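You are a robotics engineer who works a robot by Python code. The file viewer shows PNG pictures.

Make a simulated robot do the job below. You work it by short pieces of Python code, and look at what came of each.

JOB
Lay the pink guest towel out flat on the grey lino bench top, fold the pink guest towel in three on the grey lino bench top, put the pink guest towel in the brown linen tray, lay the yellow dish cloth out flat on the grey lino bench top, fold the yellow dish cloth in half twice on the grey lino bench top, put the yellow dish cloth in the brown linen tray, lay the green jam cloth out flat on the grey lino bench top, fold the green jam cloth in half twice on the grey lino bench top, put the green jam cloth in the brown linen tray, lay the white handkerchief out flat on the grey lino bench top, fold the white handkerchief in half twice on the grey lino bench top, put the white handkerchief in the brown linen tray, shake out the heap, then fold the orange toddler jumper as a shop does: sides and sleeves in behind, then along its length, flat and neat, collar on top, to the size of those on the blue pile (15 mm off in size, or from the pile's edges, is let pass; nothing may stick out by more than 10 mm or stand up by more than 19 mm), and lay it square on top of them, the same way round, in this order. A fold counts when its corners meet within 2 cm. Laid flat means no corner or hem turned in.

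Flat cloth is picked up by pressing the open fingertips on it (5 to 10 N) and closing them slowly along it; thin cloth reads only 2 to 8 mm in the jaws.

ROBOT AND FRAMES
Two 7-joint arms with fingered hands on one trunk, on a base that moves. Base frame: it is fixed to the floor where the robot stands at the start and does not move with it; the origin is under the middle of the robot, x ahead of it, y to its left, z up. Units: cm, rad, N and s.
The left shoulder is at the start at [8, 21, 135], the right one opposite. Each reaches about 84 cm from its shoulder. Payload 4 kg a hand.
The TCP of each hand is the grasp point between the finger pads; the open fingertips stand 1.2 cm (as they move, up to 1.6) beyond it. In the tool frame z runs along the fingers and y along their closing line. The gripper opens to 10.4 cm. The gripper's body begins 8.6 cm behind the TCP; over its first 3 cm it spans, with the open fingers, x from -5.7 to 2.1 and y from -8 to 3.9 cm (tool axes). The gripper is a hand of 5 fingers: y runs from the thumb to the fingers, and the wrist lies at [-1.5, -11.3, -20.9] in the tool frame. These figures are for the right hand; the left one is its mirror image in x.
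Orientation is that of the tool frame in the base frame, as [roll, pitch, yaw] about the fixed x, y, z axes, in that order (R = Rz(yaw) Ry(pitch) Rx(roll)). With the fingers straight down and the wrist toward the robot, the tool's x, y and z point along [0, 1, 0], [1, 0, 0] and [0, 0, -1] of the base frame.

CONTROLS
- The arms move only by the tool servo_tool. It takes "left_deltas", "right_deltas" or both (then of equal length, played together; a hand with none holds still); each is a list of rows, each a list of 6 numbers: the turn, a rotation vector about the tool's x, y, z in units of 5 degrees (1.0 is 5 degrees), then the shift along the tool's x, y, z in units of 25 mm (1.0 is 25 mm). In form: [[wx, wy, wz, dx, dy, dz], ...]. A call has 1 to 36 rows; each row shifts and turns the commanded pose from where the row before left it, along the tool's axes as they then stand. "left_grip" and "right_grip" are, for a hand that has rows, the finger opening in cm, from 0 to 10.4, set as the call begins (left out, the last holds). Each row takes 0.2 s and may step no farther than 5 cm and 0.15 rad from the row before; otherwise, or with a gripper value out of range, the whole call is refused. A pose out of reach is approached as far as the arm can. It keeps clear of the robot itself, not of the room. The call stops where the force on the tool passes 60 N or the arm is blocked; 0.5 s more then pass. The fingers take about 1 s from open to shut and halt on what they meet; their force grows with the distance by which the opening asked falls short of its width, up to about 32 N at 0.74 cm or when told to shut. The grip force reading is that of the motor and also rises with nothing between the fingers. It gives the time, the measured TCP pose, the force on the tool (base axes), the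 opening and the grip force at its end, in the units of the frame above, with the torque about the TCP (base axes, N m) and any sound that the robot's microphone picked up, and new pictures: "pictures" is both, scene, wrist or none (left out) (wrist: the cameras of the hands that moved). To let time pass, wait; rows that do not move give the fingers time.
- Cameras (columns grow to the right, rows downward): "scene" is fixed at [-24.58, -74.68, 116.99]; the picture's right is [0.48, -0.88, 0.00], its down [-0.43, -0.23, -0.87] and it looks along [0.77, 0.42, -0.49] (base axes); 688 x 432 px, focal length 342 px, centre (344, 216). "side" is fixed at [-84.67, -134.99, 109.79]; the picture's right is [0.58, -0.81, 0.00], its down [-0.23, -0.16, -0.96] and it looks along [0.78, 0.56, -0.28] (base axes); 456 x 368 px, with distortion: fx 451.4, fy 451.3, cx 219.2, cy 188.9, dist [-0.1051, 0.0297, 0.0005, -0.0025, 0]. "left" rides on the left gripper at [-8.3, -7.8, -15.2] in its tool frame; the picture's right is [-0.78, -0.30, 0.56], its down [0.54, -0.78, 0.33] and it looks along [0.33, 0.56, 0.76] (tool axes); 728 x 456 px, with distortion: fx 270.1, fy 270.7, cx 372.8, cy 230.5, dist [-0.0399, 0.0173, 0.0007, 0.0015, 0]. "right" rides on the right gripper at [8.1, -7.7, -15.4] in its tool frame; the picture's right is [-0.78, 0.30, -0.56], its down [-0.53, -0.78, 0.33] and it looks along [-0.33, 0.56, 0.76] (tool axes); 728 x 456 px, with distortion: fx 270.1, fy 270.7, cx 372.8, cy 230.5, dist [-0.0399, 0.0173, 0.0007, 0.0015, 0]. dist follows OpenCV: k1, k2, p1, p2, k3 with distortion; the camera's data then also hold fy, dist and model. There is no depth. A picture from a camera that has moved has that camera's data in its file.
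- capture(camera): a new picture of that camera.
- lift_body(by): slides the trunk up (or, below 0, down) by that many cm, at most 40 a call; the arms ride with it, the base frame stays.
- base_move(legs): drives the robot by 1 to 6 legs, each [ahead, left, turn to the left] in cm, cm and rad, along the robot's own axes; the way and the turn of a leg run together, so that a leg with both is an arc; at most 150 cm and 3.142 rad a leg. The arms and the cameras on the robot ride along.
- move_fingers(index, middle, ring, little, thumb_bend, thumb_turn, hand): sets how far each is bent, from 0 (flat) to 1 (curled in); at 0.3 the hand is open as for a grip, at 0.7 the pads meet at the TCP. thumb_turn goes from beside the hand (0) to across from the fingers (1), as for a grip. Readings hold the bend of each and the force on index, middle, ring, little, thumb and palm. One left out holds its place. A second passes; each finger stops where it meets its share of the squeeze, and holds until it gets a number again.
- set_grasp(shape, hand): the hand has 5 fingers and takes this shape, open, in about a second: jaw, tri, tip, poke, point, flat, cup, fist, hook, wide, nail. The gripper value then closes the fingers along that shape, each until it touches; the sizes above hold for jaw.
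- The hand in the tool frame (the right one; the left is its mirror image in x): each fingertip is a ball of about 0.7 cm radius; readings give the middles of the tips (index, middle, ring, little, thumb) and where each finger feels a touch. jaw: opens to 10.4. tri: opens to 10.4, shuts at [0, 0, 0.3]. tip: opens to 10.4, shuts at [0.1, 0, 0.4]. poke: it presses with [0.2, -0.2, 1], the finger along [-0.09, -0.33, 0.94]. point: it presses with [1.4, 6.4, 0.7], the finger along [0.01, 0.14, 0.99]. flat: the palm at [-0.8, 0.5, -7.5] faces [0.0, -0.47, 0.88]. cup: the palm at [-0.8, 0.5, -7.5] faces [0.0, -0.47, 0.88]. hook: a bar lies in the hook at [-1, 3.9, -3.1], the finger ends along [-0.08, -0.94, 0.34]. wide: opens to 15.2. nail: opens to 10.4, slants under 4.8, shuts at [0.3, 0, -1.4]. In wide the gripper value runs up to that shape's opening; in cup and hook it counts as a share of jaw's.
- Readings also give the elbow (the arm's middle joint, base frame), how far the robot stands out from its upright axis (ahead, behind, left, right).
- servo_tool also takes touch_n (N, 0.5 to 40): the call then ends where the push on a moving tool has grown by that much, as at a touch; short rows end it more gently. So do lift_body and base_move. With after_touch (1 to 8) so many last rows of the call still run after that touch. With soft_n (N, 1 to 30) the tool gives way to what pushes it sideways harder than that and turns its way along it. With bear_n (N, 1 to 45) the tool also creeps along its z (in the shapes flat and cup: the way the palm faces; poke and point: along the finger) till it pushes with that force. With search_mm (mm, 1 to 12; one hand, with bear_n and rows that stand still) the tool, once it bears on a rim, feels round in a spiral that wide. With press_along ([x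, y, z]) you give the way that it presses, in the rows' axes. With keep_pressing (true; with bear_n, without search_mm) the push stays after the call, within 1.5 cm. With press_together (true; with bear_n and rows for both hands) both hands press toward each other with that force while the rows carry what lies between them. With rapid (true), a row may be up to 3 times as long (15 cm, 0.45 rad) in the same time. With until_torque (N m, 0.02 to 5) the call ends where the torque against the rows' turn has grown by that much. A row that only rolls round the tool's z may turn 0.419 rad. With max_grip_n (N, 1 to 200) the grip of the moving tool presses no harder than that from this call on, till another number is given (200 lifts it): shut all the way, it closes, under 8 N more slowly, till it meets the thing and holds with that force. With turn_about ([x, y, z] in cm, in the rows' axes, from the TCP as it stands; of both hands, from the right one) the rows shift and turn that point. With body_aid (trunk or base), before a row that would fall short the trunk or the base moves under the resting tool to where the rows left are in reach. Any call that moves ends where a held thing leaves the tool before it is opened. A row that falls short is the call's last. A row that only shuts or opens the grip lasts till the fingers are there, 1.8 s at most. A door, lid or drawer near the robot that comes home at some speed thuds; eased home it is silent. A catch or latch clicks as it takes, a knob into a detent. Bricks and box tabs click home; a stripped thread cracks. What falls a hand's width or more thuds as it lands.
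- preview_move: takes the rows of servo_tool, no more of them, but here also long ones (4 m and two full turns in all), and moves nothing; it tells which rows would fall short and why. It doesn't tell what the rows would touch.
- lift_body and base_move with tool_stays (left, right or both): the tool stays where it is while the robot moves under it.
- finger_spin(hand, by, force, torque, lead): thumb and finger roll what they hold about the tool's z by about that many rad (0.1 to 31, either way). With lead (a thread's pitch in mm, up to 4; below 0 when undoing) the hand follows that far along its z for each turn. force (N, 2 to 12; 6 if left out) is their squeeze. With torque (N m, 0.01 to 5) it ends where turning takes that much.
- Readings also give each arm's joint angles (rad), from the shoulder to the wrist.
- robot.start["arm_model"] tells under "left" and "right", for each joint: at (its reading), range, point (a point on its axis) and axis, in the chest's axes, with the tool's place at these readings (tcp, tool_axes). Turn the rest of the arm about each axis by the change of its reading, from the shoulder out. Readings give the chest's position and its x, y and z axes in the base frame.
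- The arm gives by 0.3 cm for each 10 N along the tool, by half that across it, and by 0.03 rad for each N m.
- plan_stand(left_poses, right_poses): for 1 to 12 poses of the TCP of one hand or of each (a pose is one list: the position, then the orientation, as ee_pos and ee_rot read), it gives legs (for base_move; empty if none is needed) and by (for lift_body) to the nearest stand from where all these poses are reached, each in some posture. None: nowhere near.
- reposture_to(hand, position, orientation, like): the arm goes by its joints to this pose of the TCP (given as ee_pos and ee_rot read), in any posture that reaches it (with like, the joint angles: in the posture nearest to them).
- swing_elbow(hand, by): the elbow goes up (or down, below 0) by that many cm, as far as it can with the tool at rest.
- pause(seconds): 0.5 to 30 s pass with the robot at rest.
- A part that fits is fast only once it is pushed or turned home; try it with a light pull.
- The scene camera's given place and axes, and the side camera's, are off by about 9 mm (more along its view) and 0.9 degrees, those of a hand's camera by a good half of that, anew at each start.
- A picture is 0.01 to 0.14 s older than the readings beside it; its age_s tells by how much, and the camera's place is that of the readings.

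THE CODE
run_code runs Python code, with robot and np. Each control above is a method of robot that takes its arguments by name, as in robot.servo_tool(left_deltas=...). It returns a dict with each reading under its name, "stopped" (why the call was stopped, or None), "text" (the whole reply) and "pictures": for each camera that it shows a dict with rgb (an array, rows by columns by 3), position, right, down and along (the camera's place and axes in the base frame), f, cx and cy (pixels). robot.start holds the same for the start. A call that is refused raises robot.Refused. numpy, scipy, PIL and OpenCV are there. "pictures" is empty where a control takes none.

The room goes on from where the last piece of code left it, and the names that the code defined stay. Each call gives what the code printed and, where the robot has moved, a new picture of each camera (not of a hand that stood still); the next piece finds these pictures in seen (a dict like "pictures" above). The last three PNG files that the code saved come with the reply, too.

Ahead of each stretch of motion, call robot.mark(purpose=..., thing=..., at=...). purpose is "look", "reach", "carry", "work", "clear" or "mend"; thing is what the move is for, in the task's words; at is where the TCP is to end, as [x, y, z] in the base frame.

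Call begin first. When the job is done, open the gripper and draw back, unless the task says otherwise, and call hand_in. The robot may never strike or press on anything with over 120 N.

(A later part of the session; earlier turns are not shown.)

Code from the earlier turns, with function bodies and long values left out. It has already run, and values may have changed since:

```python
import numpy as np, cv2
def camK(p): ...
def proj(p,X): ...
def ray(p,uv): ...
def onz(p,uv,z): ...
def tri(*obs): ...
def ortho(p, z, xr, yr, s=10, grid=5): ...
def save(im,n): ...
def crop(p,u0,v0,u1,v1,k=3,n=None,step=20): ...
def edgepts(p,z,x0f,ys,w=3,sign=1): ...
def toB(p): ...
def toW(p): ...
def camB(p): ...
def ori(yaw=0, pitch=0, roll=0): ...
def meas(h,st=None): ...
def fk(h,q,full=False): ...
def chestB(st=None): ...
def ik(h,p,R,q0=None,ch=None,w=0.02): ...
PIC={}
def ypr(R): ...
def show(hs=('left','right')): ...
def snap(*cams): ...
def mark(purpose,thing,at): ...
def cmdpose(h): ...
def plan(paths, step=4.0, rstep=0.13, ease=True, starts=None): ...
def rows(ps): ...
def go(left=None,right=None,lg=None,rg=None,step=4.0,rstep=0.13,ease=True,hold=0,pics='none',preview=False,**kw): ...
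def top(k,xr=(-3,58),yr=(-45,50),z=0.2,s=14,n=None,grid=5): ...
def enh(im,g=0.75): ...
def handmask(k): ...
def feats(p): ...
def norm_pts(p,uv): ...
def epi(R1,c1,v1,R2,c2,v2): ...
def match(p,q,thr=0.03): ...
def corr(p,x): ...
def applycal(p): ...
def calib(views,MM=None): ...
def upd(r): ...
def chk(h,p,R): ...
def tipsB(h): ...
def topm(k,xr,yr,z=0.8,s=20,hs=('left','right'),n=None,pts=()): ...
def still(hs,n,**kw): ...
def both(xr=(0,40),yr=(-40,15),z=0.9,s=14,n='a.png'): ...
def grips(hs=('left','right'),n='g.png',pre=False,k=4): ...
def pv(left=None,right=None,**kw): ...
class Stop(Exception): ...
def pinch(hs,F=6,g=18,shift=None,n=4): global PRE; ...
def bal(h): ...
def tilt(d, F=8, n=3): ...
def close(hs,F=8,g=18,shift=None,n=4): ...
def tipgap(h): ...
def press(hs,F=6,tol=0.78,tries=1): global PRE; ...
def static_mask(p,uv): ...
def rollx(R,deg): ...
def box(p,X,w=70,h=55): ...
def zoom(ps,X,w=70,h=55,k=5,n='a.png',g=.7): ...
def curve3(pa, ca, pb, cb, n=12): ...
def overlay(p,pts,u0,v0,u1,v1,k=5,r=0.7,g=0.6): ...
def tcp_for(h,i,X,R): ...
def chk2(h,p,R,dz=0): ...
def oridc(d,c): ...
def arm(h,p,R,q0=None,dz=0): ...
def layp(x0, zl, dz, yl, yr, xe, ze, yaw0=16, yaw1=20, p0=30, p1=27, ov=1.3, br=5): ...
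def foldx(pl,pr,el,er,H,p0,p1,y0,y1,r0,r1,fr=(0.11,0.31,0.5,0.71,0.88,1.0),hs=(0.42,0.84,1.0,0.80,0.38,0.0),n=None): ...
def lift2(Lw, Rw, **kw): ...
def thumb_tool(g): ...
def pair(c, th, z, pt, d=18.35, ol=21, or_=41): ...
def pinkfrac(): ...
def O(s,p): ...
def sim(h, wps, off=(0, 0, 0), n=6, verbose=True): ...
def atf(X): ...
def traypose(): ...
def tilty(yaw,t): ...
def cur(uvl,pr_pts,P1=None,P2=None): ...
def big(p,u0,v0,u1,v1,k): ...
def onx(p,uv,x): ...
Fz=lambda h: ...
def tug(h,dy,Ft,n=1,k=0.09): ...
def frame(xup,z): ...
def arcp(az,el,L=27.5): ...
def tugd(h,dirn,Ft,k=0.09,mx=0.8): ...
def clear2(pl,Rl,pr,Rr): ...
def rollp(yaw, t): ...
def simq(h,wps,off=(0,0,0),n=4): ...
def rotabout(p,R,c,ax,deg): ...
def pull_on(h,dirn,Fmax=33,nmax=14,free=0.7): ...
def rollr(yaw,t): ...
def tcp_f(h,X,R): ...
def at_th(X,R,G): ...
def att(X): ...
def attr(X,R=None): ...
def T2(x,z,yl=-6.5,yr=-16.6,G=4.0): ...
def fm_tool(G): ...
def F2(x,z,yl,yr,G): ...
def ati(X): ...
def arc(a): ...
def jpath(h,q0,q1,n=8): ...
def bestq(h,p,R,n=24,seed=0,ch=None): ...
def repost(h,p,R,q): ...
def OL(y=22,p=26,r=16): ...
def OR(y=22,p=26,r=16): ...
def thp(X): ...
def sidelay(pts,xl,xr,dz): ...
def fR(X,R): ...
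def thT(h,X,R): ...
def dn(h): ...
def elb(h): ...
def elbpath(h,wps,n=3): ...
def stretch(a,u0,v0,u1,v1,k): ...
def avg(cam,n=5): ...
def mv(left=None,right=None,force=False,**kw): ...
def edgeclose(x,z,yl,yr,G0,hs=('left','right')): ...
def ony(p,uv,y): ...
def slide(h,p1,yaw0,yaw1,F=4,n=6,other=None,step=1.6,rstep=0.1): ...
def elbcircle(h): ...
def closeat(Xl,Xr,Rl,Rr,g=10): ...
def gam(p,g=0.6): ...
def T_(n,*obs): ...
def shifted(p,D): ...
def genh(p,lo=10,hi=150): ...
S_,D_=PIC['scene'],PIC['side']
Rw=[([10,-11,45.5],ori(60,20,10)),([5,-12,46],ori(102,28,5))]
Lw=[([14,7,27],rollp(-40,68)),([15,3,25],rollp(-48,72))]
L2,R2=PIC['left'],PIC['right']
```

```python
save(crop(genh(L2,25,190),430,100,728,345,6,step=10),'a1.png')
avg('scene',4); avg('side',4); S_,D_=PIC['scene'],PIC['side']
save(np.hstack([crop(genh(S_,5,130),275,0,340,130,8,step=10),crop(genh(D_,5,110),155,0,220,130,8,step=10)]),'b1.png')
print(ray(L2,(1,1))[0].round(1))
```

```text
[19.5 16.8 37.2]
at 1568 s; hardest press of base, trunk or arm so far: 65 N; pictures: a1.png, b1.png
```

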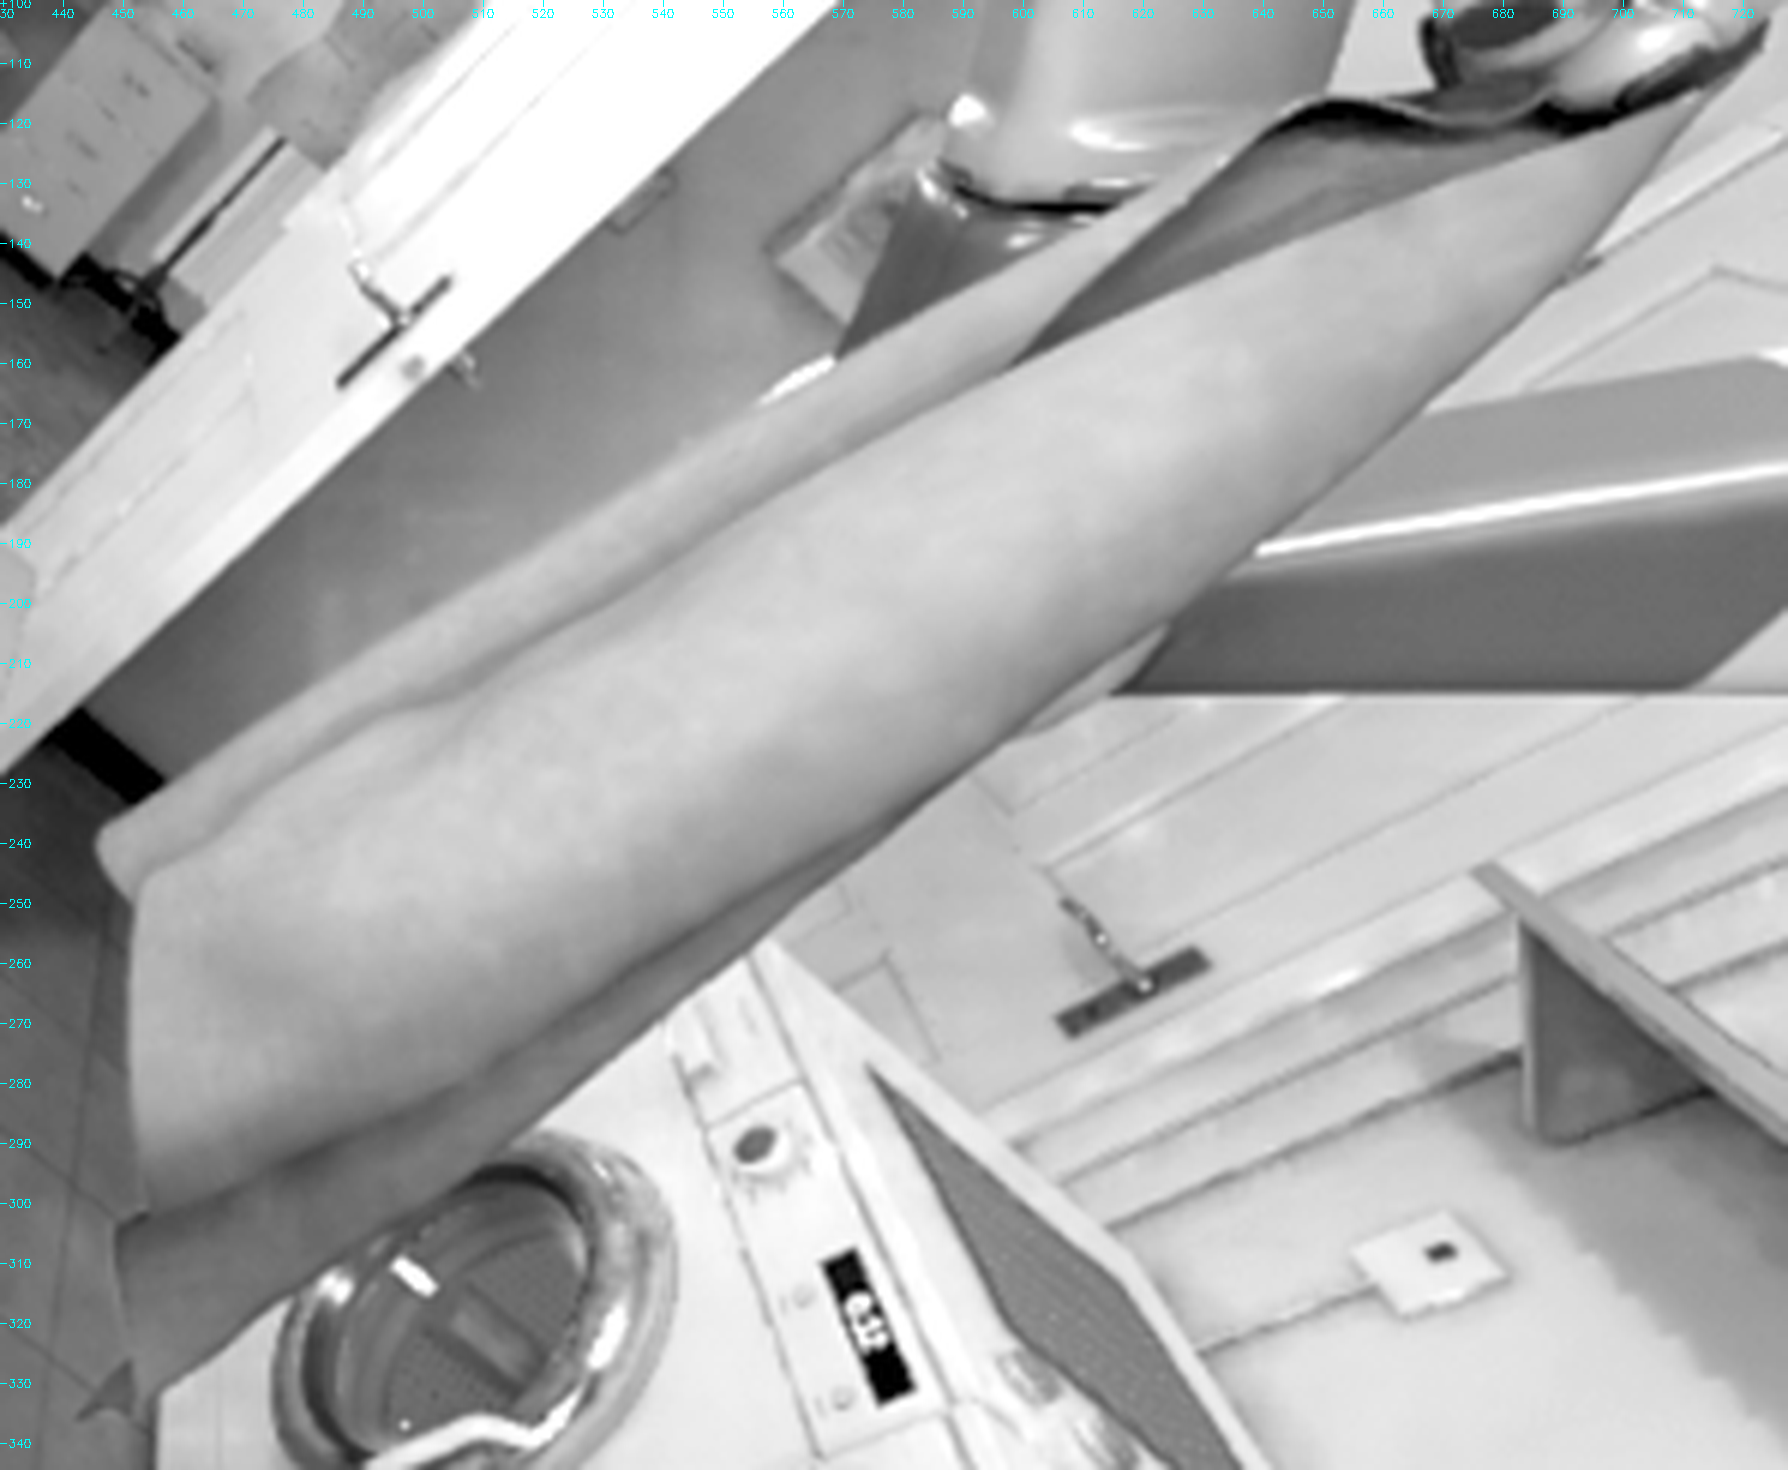

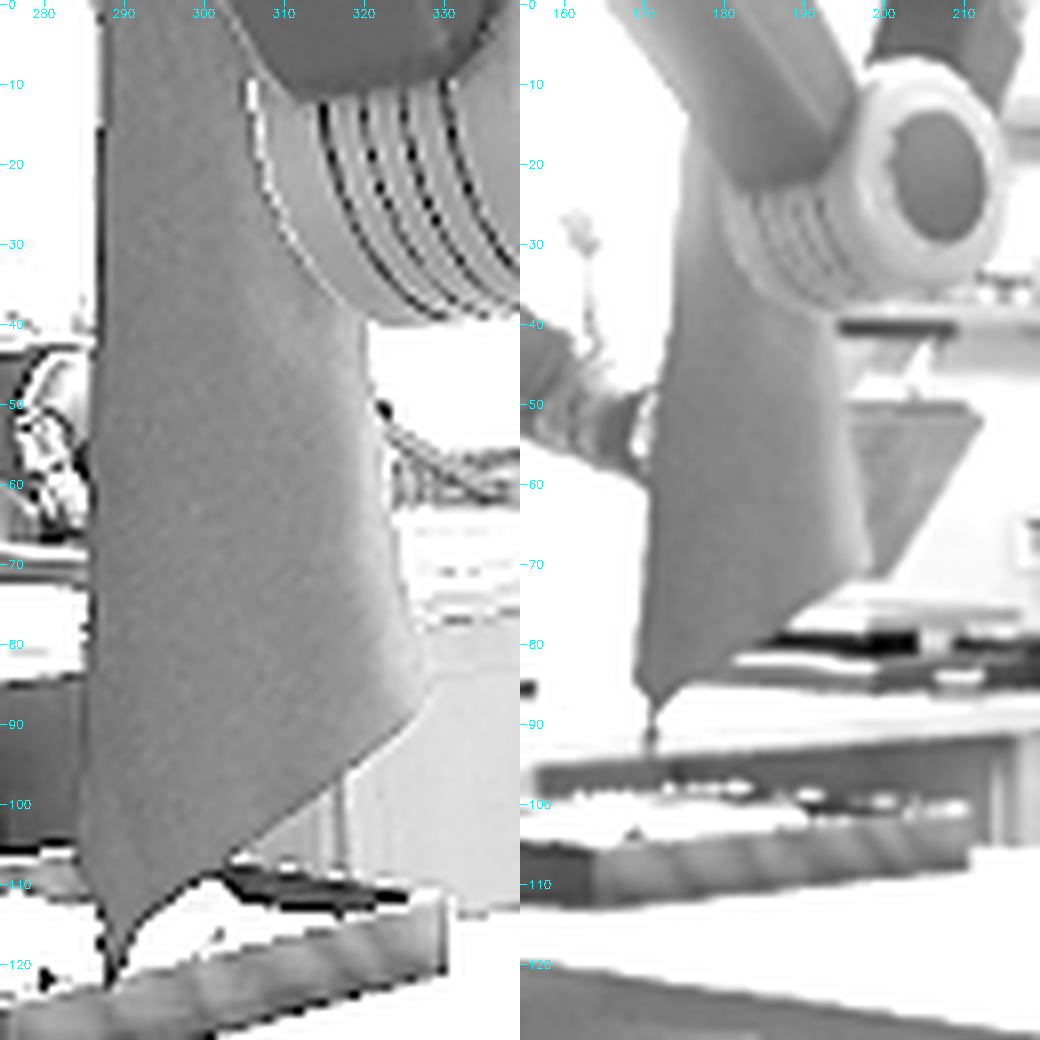

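```python
pr=meas('right')[0]
def onsph(p,uv,C,r):
    c,v=ray(p,uv); b=v@(c-C); d=b*b-((c-C)@(c-C)-r*r)
    if d<0: return [c-v*b, np.linalg.norm(c-v*b-C)]
    return [c+v*(-b-np.sqrt(d)),c+v*(-b+np.sqrt(d))]
for r in (22,23,24): print(r,[np.round(x,1) for x in onsph(L2,(453,246),pr,r)])
T_('N2',(S_,(289,122)),(L2,(443,336))); T_('lobe2',(S_,(327,88)),(L2,(446,240)))
for z in (20,22,24): print(onz(L2,(453,246),z).round(1),onz(L2,(453,290),z-3).round(1))
```

```text
22 [array([12.3, -0.8, 28.7]), array([ 9. , -9. , 24.7])]
23 [array([13.5,  2.1, 30.1]), array([  7.8, -11.9,  23.3])]
24 [array([14.4,  4.2, 31.1]), array([  6.9, -14. ,  22.3])]
N2 [ -2.2 -11.9  10.8] [0.1, 0.1]
lobe2 [  5.8 -19.1  19.3] [0.66, 0.66]
[  4.9 -18.8  20. ] [  1.8 -14.   17. ]
[  6.6 -14.7  22. ] [  3.6 -10.9  19. ]
[  8.3 -10.5  24. ] [ 5.3 -7.9 21. ]
at 1568 s; hardest press of base, trunk or arm so far: 65 N; pictures: none, as the robot has not moved
```

```python
pr,Rr=cmdpose('right'); D=np.array([-6,3,3.]); Rr2=ori(108,34,5)
Lw=[([8.5,-4,24],rollp(-50,84))]
print(simq('right',[(pr+D,Rr)]),simq('left',Lw))
p_before=meas('right')[0]
mv(left=Lw,right=[(pr+D,Rr)],step=1.5,rstep=0.09,hold=10)
avg('left',4); L3=PIC['left']; La=shifted(L2,meas('right')[0]-p_before); print(ray(L3,(1,1))[0].round(1),ray(La,(1,1))[0].round(1))
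save(gam(L3,.6)['rgb'],'b1.png'); save(crop(genh(L3,25,190),360,130,660,360,6,step=10),'a1.png')
```

```text
(0.0, np.float64(0.01), array([ -8., -31.,  36.]), array([ 0.03,  0.83, -0.14,  1.75,  1.57, -1.96, -0.54])) (0.0, np.float64(0.1), array([-11.,  13.,  33.]), array([ 0.11,  0.68,  0.12,  0.55,  1.27, -1.91, -0.46]))
[15.2 11.1 33.7] [14.2 20.5 40.1]
at 1572 s; hardest press of base, trunk or arm so far: 65 N; pictures: scene, right, left, side, b1.png, a1.png
```

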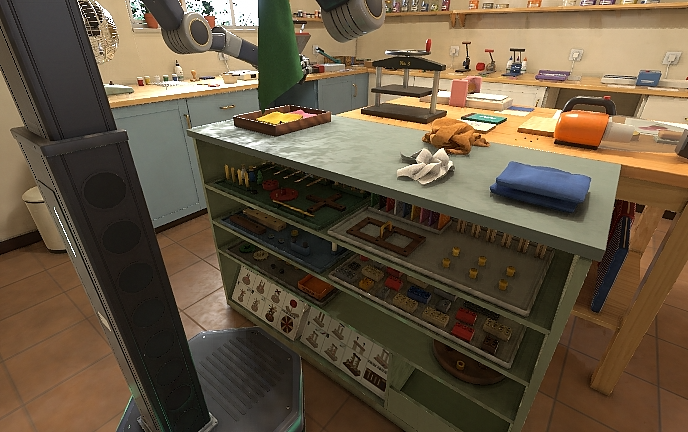

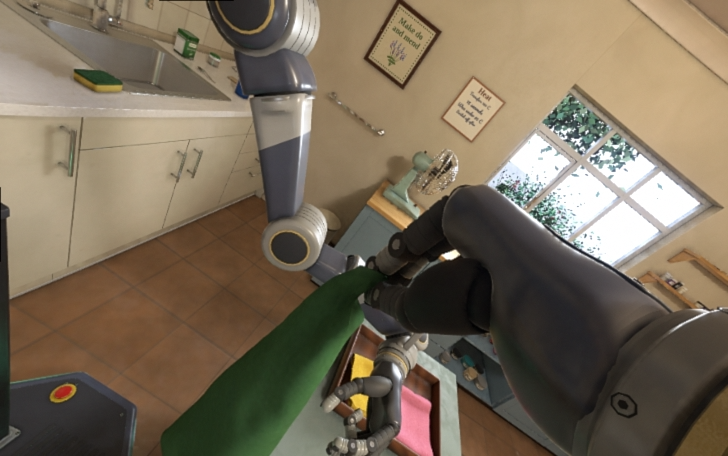

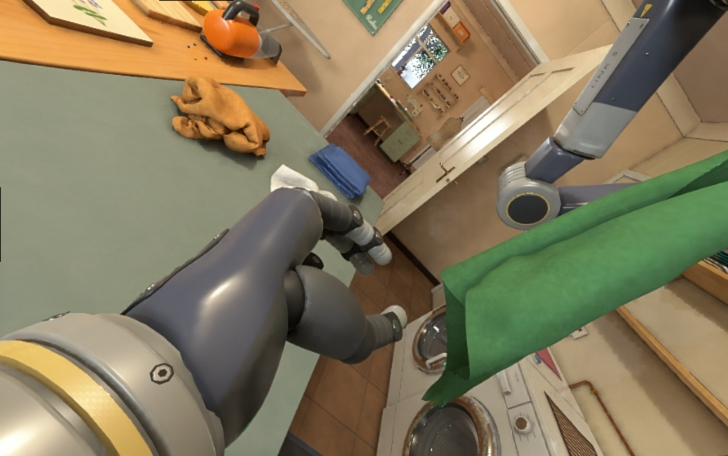

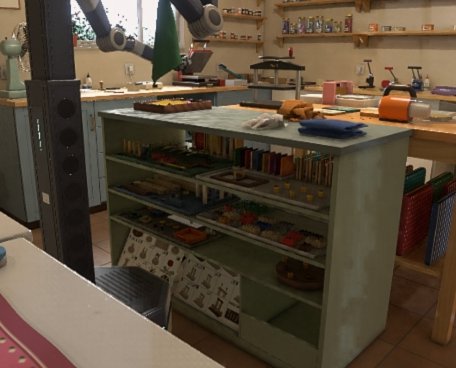

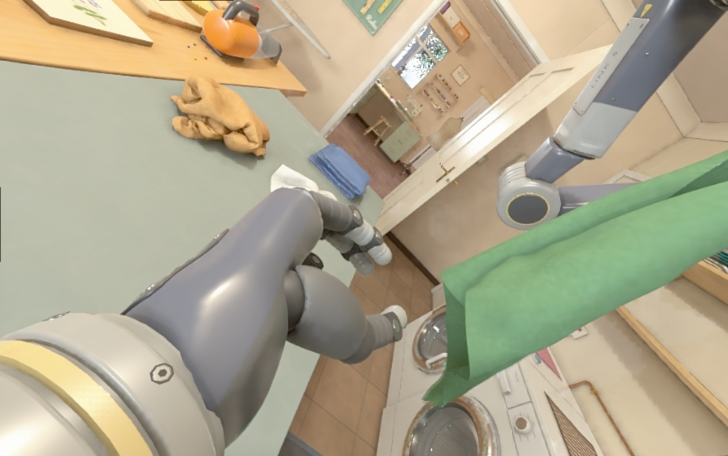

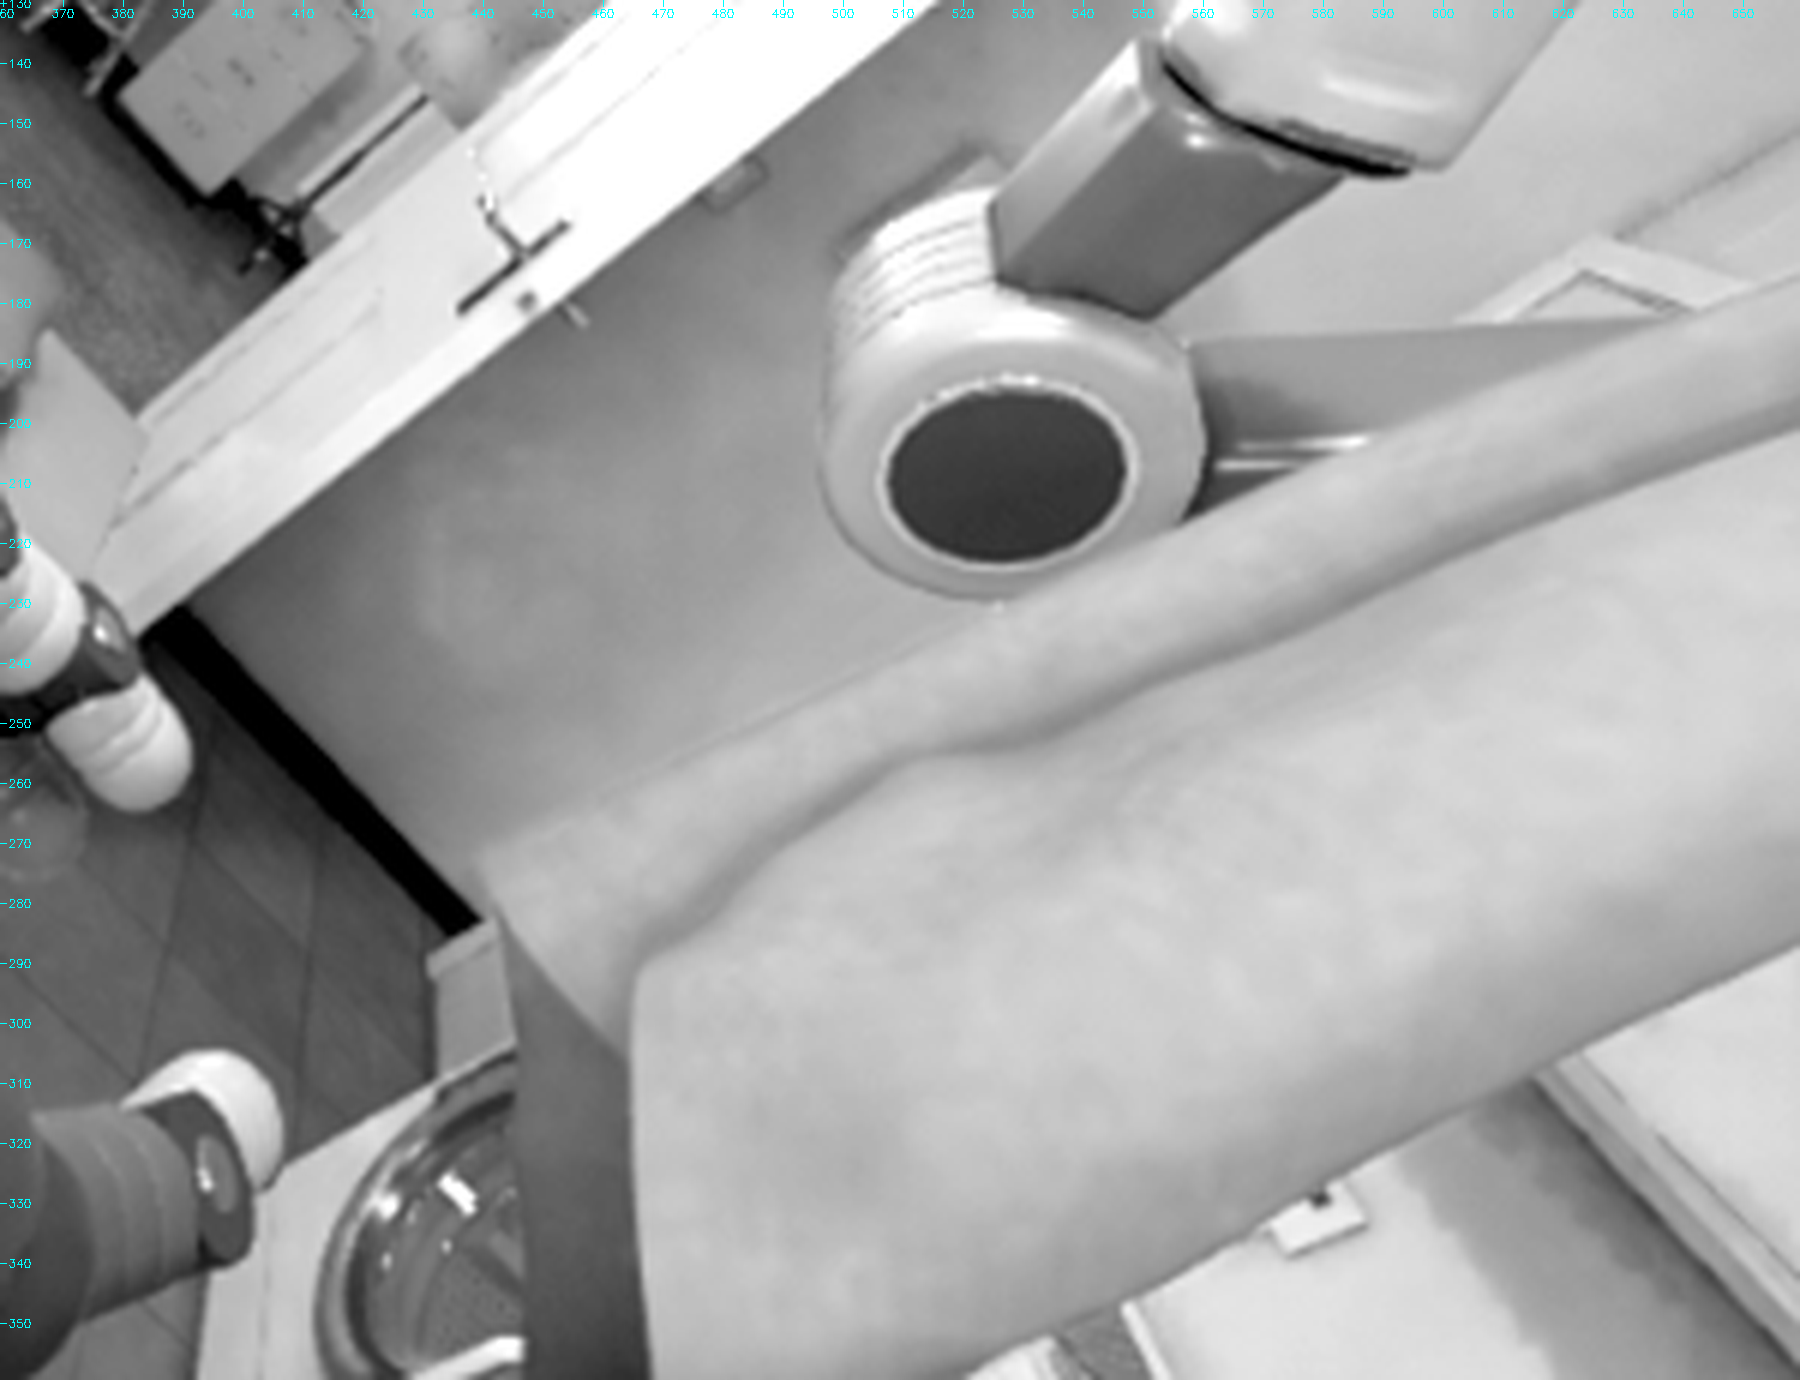

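```python
T_('kink',(L3,(512,255.5)),(La,(497,218.5))); T_('corner',(L3,(466,290)),(La,(453,246))); T_('hem',(L3,(470,378)),(La,(454,300))); T_('lobe2',(L3,(440,273)),(La,(446,240))); T_('N2',(L3,(423,399)),(La,(443,336)))
pr=meas('right')[0]; print(pr.round(1))
for r in (22,23,24): print(r,[np.round(x,1) for x in onsph(L3,(466,290),pr,r)])
avg('scene',4); S_=PIC['scene']; save(crop(genh(S_,5,130),250,0,330,130,8,step=10),'a1.png')
```

```text
kink [  0.4 -11.   31.3] [0.06, 0.06]
corner [ 3.8 -4.9 28. ] [0.13, 0.13]
hem [ 1.  -0.8 25.5] [0.19, 0.19]
lobe2 [  2.7 -10.8  25.1] [0.16, 0.16]
N2 [-6.9 -7.3 14.9] [0.32, 0.32]
[-0.9 -9.  49.1]
22 [array([ 4.9, -3.5, 28.6]), array([ 2.9, -6.4, 27.6])]
23 [array([ 7.7,  0.5, 30. ]), array([  0. , -10.4,  26.2])]
24 [array([ 9.3,  2.7, 30.8]), array([ -1.5, -12.6,  25.4])]
at 1572 s; hardest press of base, trunk or arm so far: 65 N; pictures: a1.png
```

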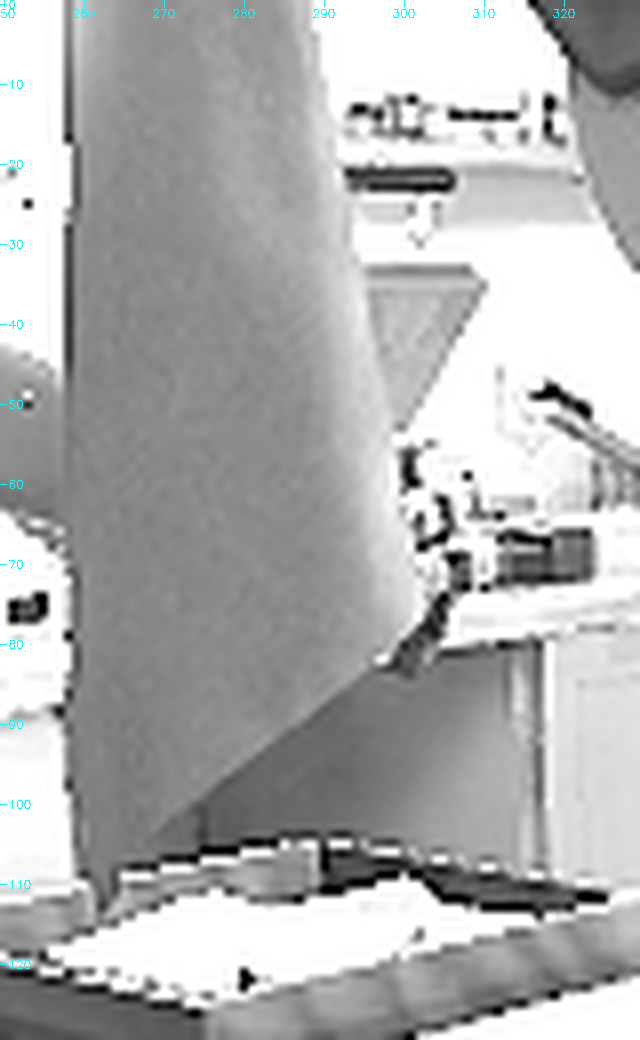

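```python
pr,Rr=cmdpose('right'); D=np.array([-2,0,9.])
for pt in (28,34,40): print(pt,simq('right',[(pr+D,ori(102,pt,5))]))
p_before=meas('right')[0]
mv(right=[(pr+D,ori(102,36,5))],left=[([7,-3,24],rollp(-50,90))],step=1.5,hold=10)
avg('left',4); L4=PIC['left']; Lb=shifted(L3,meas('right')[0]-p_before); print(ray(L4,(1,1))[0].round(1),ray(Lb,(1,1))[0].round(1))
save(crop(genh(L4,15,190),440,130,728,360,6,step=10),'a1.png')
```

```text
28 (0.0, np.float64(0.2), array([ -3., -36.,  43.]), array([ 0.18,  1.14, -0.33,  1.73,  1.82, -1.8 , -0.3 ]))
34 (0.0, np.float64(0.21), array([ -4., -36.,  41.]), array([ 0.19,  1.06, -0.3 ,  1.75,  1.84, -1.75, -0.34]))
40 (0.0, np.float64(0.22), array([ -5., -36.,  39.]), array([ 0.2 ,  0.98, -0.27,  1.77,  1.86, -1.7 , -0.39]))
[14.5 12.7 31.8] [13.  11.3 42.6]
at 1578 s; hardest press of base, trunk or arm so far: 65 N; pictures: scene, right, left, side, a1.png
```

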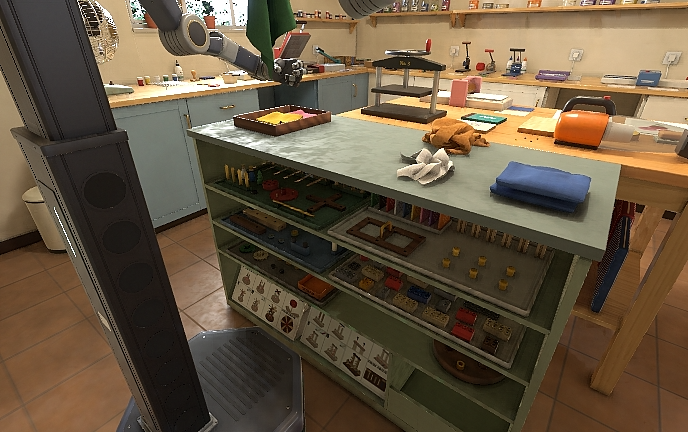

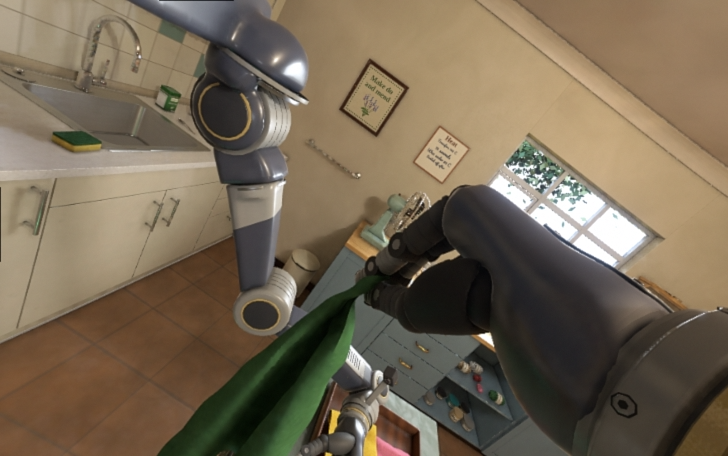

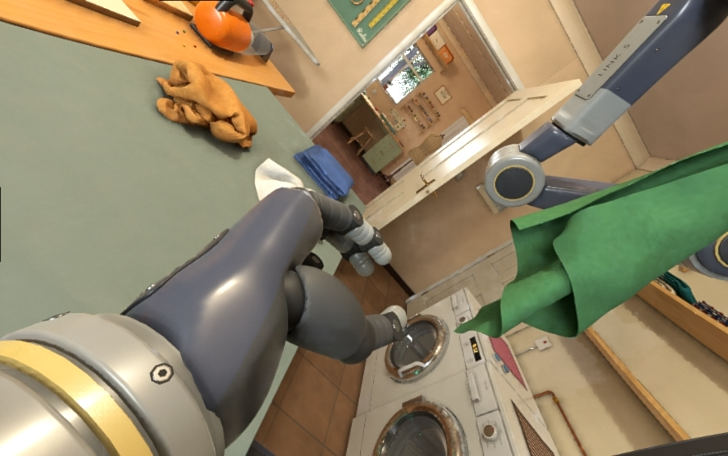

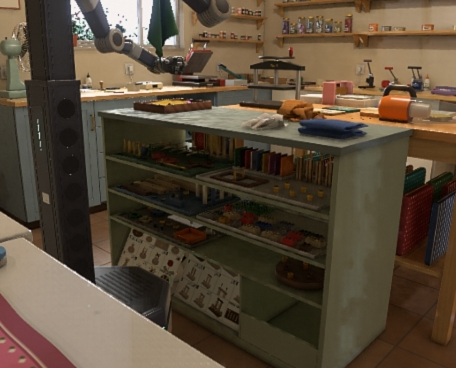

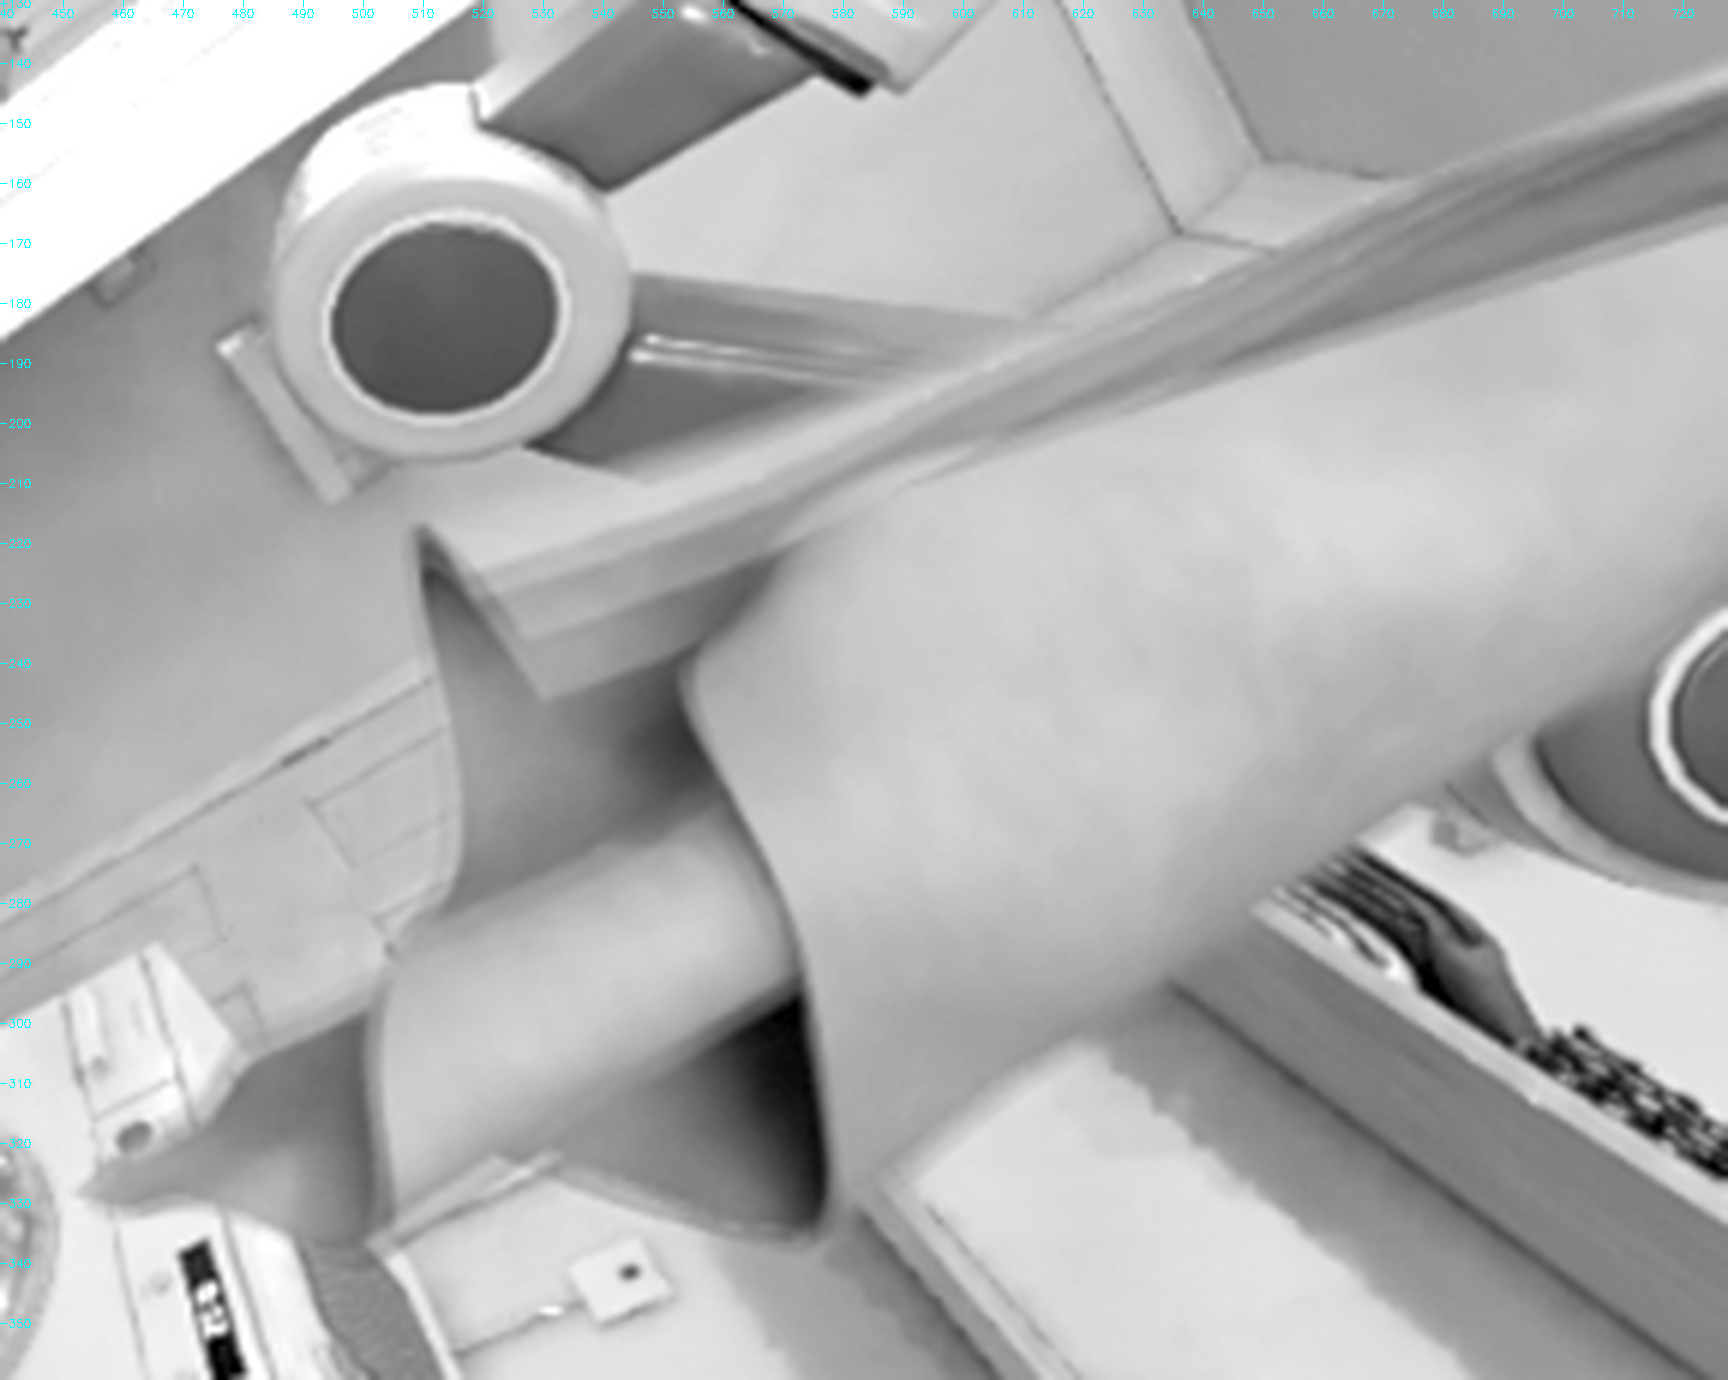

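```python
mark('reach','green jam cloth',[1,-7,37])
mv(left=[([7.5,-4.5,35],rollp(-55,85))],step=2.5,hold=4)
avg('left',4); L5=PIC['left']; print(ray(L5,(1,1))[0].round(1))
save(crop(genh(L5,15,190),400,170,688,400,6,step=10),'a1.png')
```

```text
[16. 10. 44.]
at 1580 s; hardest press of base, trunk or arm so far: 65 N; pictures: scene, left, side, a1.png
```

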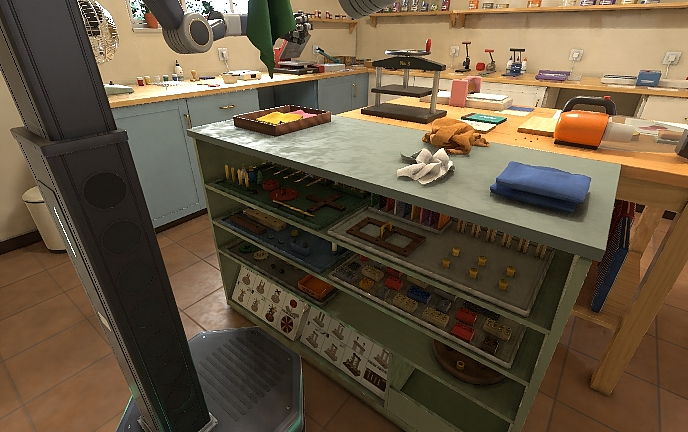

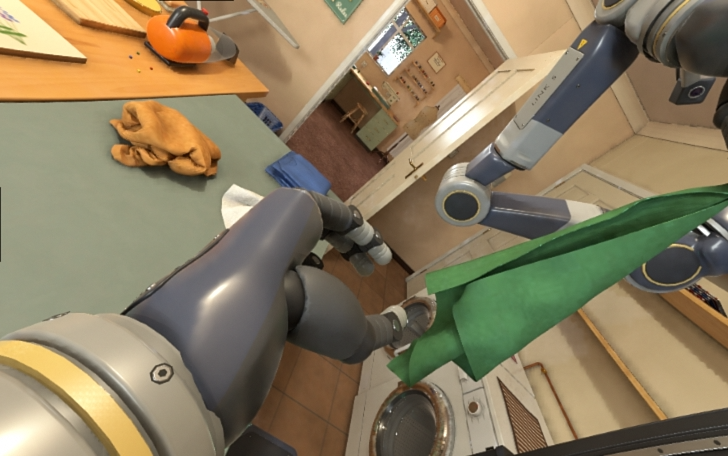

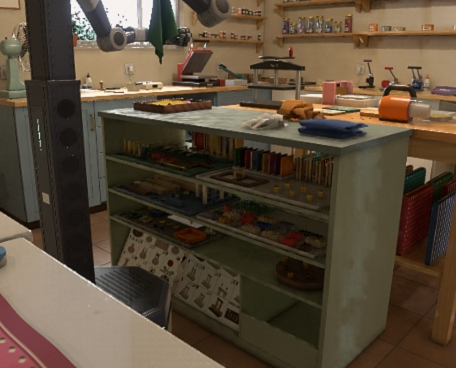

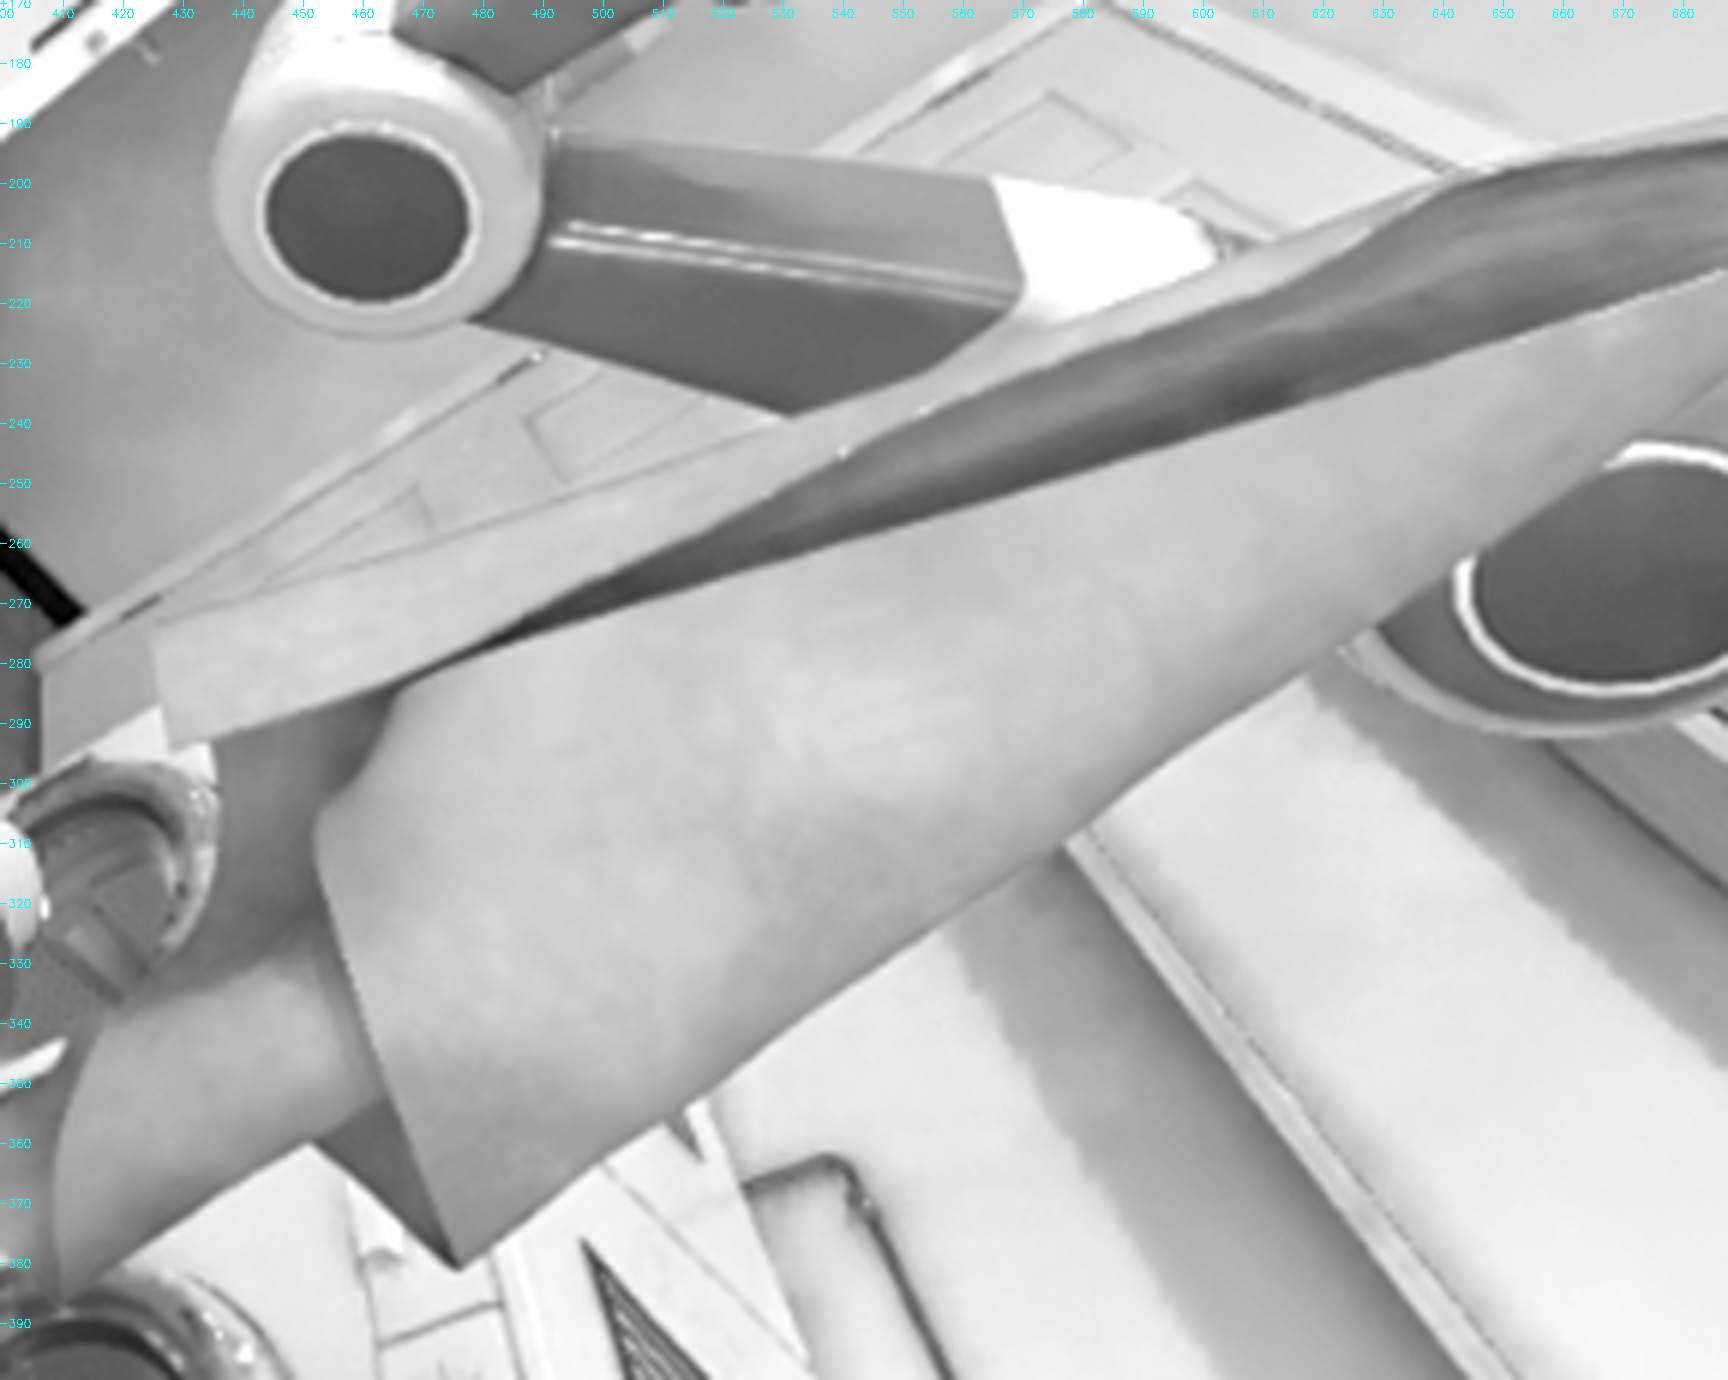

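```python
N1=T_('N1',(L4,(531,246)),(L5,(427.5,294.5))); T_('N1fold',(L4,(509.5,218)),(L5,(425,274)))
F2=T_('F2',(L4,(553.5,243)),(L5,(452,307))); T_('F2e',(L4,(572,219)),(L5,(466,285))); T_('hemfold',(L4,(575,335)),(L5,(476,381))); T_('N2',(L4,(453,329)),(L5,(388,366)))
print(curve3(L4,[(553.5,243),(560,258),(570,280),(576,305),(577,330)],L5,[(452,307),(458,329),(464,350),(476,381)],6).round(1))
print(meas('right')[0].round(1),np.linalg.norm(N1-meas('right')[0]),np.linalg.norm(F2-meas('right')[0]))
```

```text
N1 [ -0.3 -10.4  33.9] [0.7, 0.7]
N1fold [  0.8 -13.3  34.1] [0.01, 0.01]
F2 [-1.1 -9.1 35.5] [0.02, 0.02]
F2e [-0.3 -9.8 37.7] [0.08, 0.08]
hemfold [-8.5 -6.8 32.7] [0.03, 0.03]
N2 [ -5.9 -11.   22.9] [0.09, 0.09]
[[-1.1 -9.1 35.5]
 [-2.  -8.  35.1]
 [-3.  -7.  34.7]
 [-4.2 -6.5 34.3]
 [-5.8 -6.3 33.7]
 [-7.7 -6.4 33. ]]
[-3.  -9.1 58. ] 24.2870268892297 22.616035415230876
at 1580 s; hardest press of base, trunk or arm so far: 65 N; pictures: none, as the robot has not moved
```

```python
for uv in [(517,225),(521,230),(524,233),(527,236),(531,246)]: T_(str(uv),(L4,uv),(L5,(427.5,294.5)))
save(np.hstack([crop(gam(L4,.6),495,195,595,275,9,step=10),crop(gam(L5,.6),410,255,510,335,9,step=10)]),'a1.png')
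```

```text
(517, 225) [  1.1 -10.2  34.1] [0.33, 0.33]
(521, 230) [  0.8 -10.3  34.1] [0.07, 0.07]
(524, 233) [  0.6 -10.2  34.1] [0.1, 0.1]
(527, 236) [  0.4 -10.1  34.1] [0.28, 0.28]
(531, 246) [ -0.3 -10.4  33.9] [0.7, 0.7]
at 1580 s; hardest press of base, trunk or arm so far: 65 N; pictures: a1.png
```

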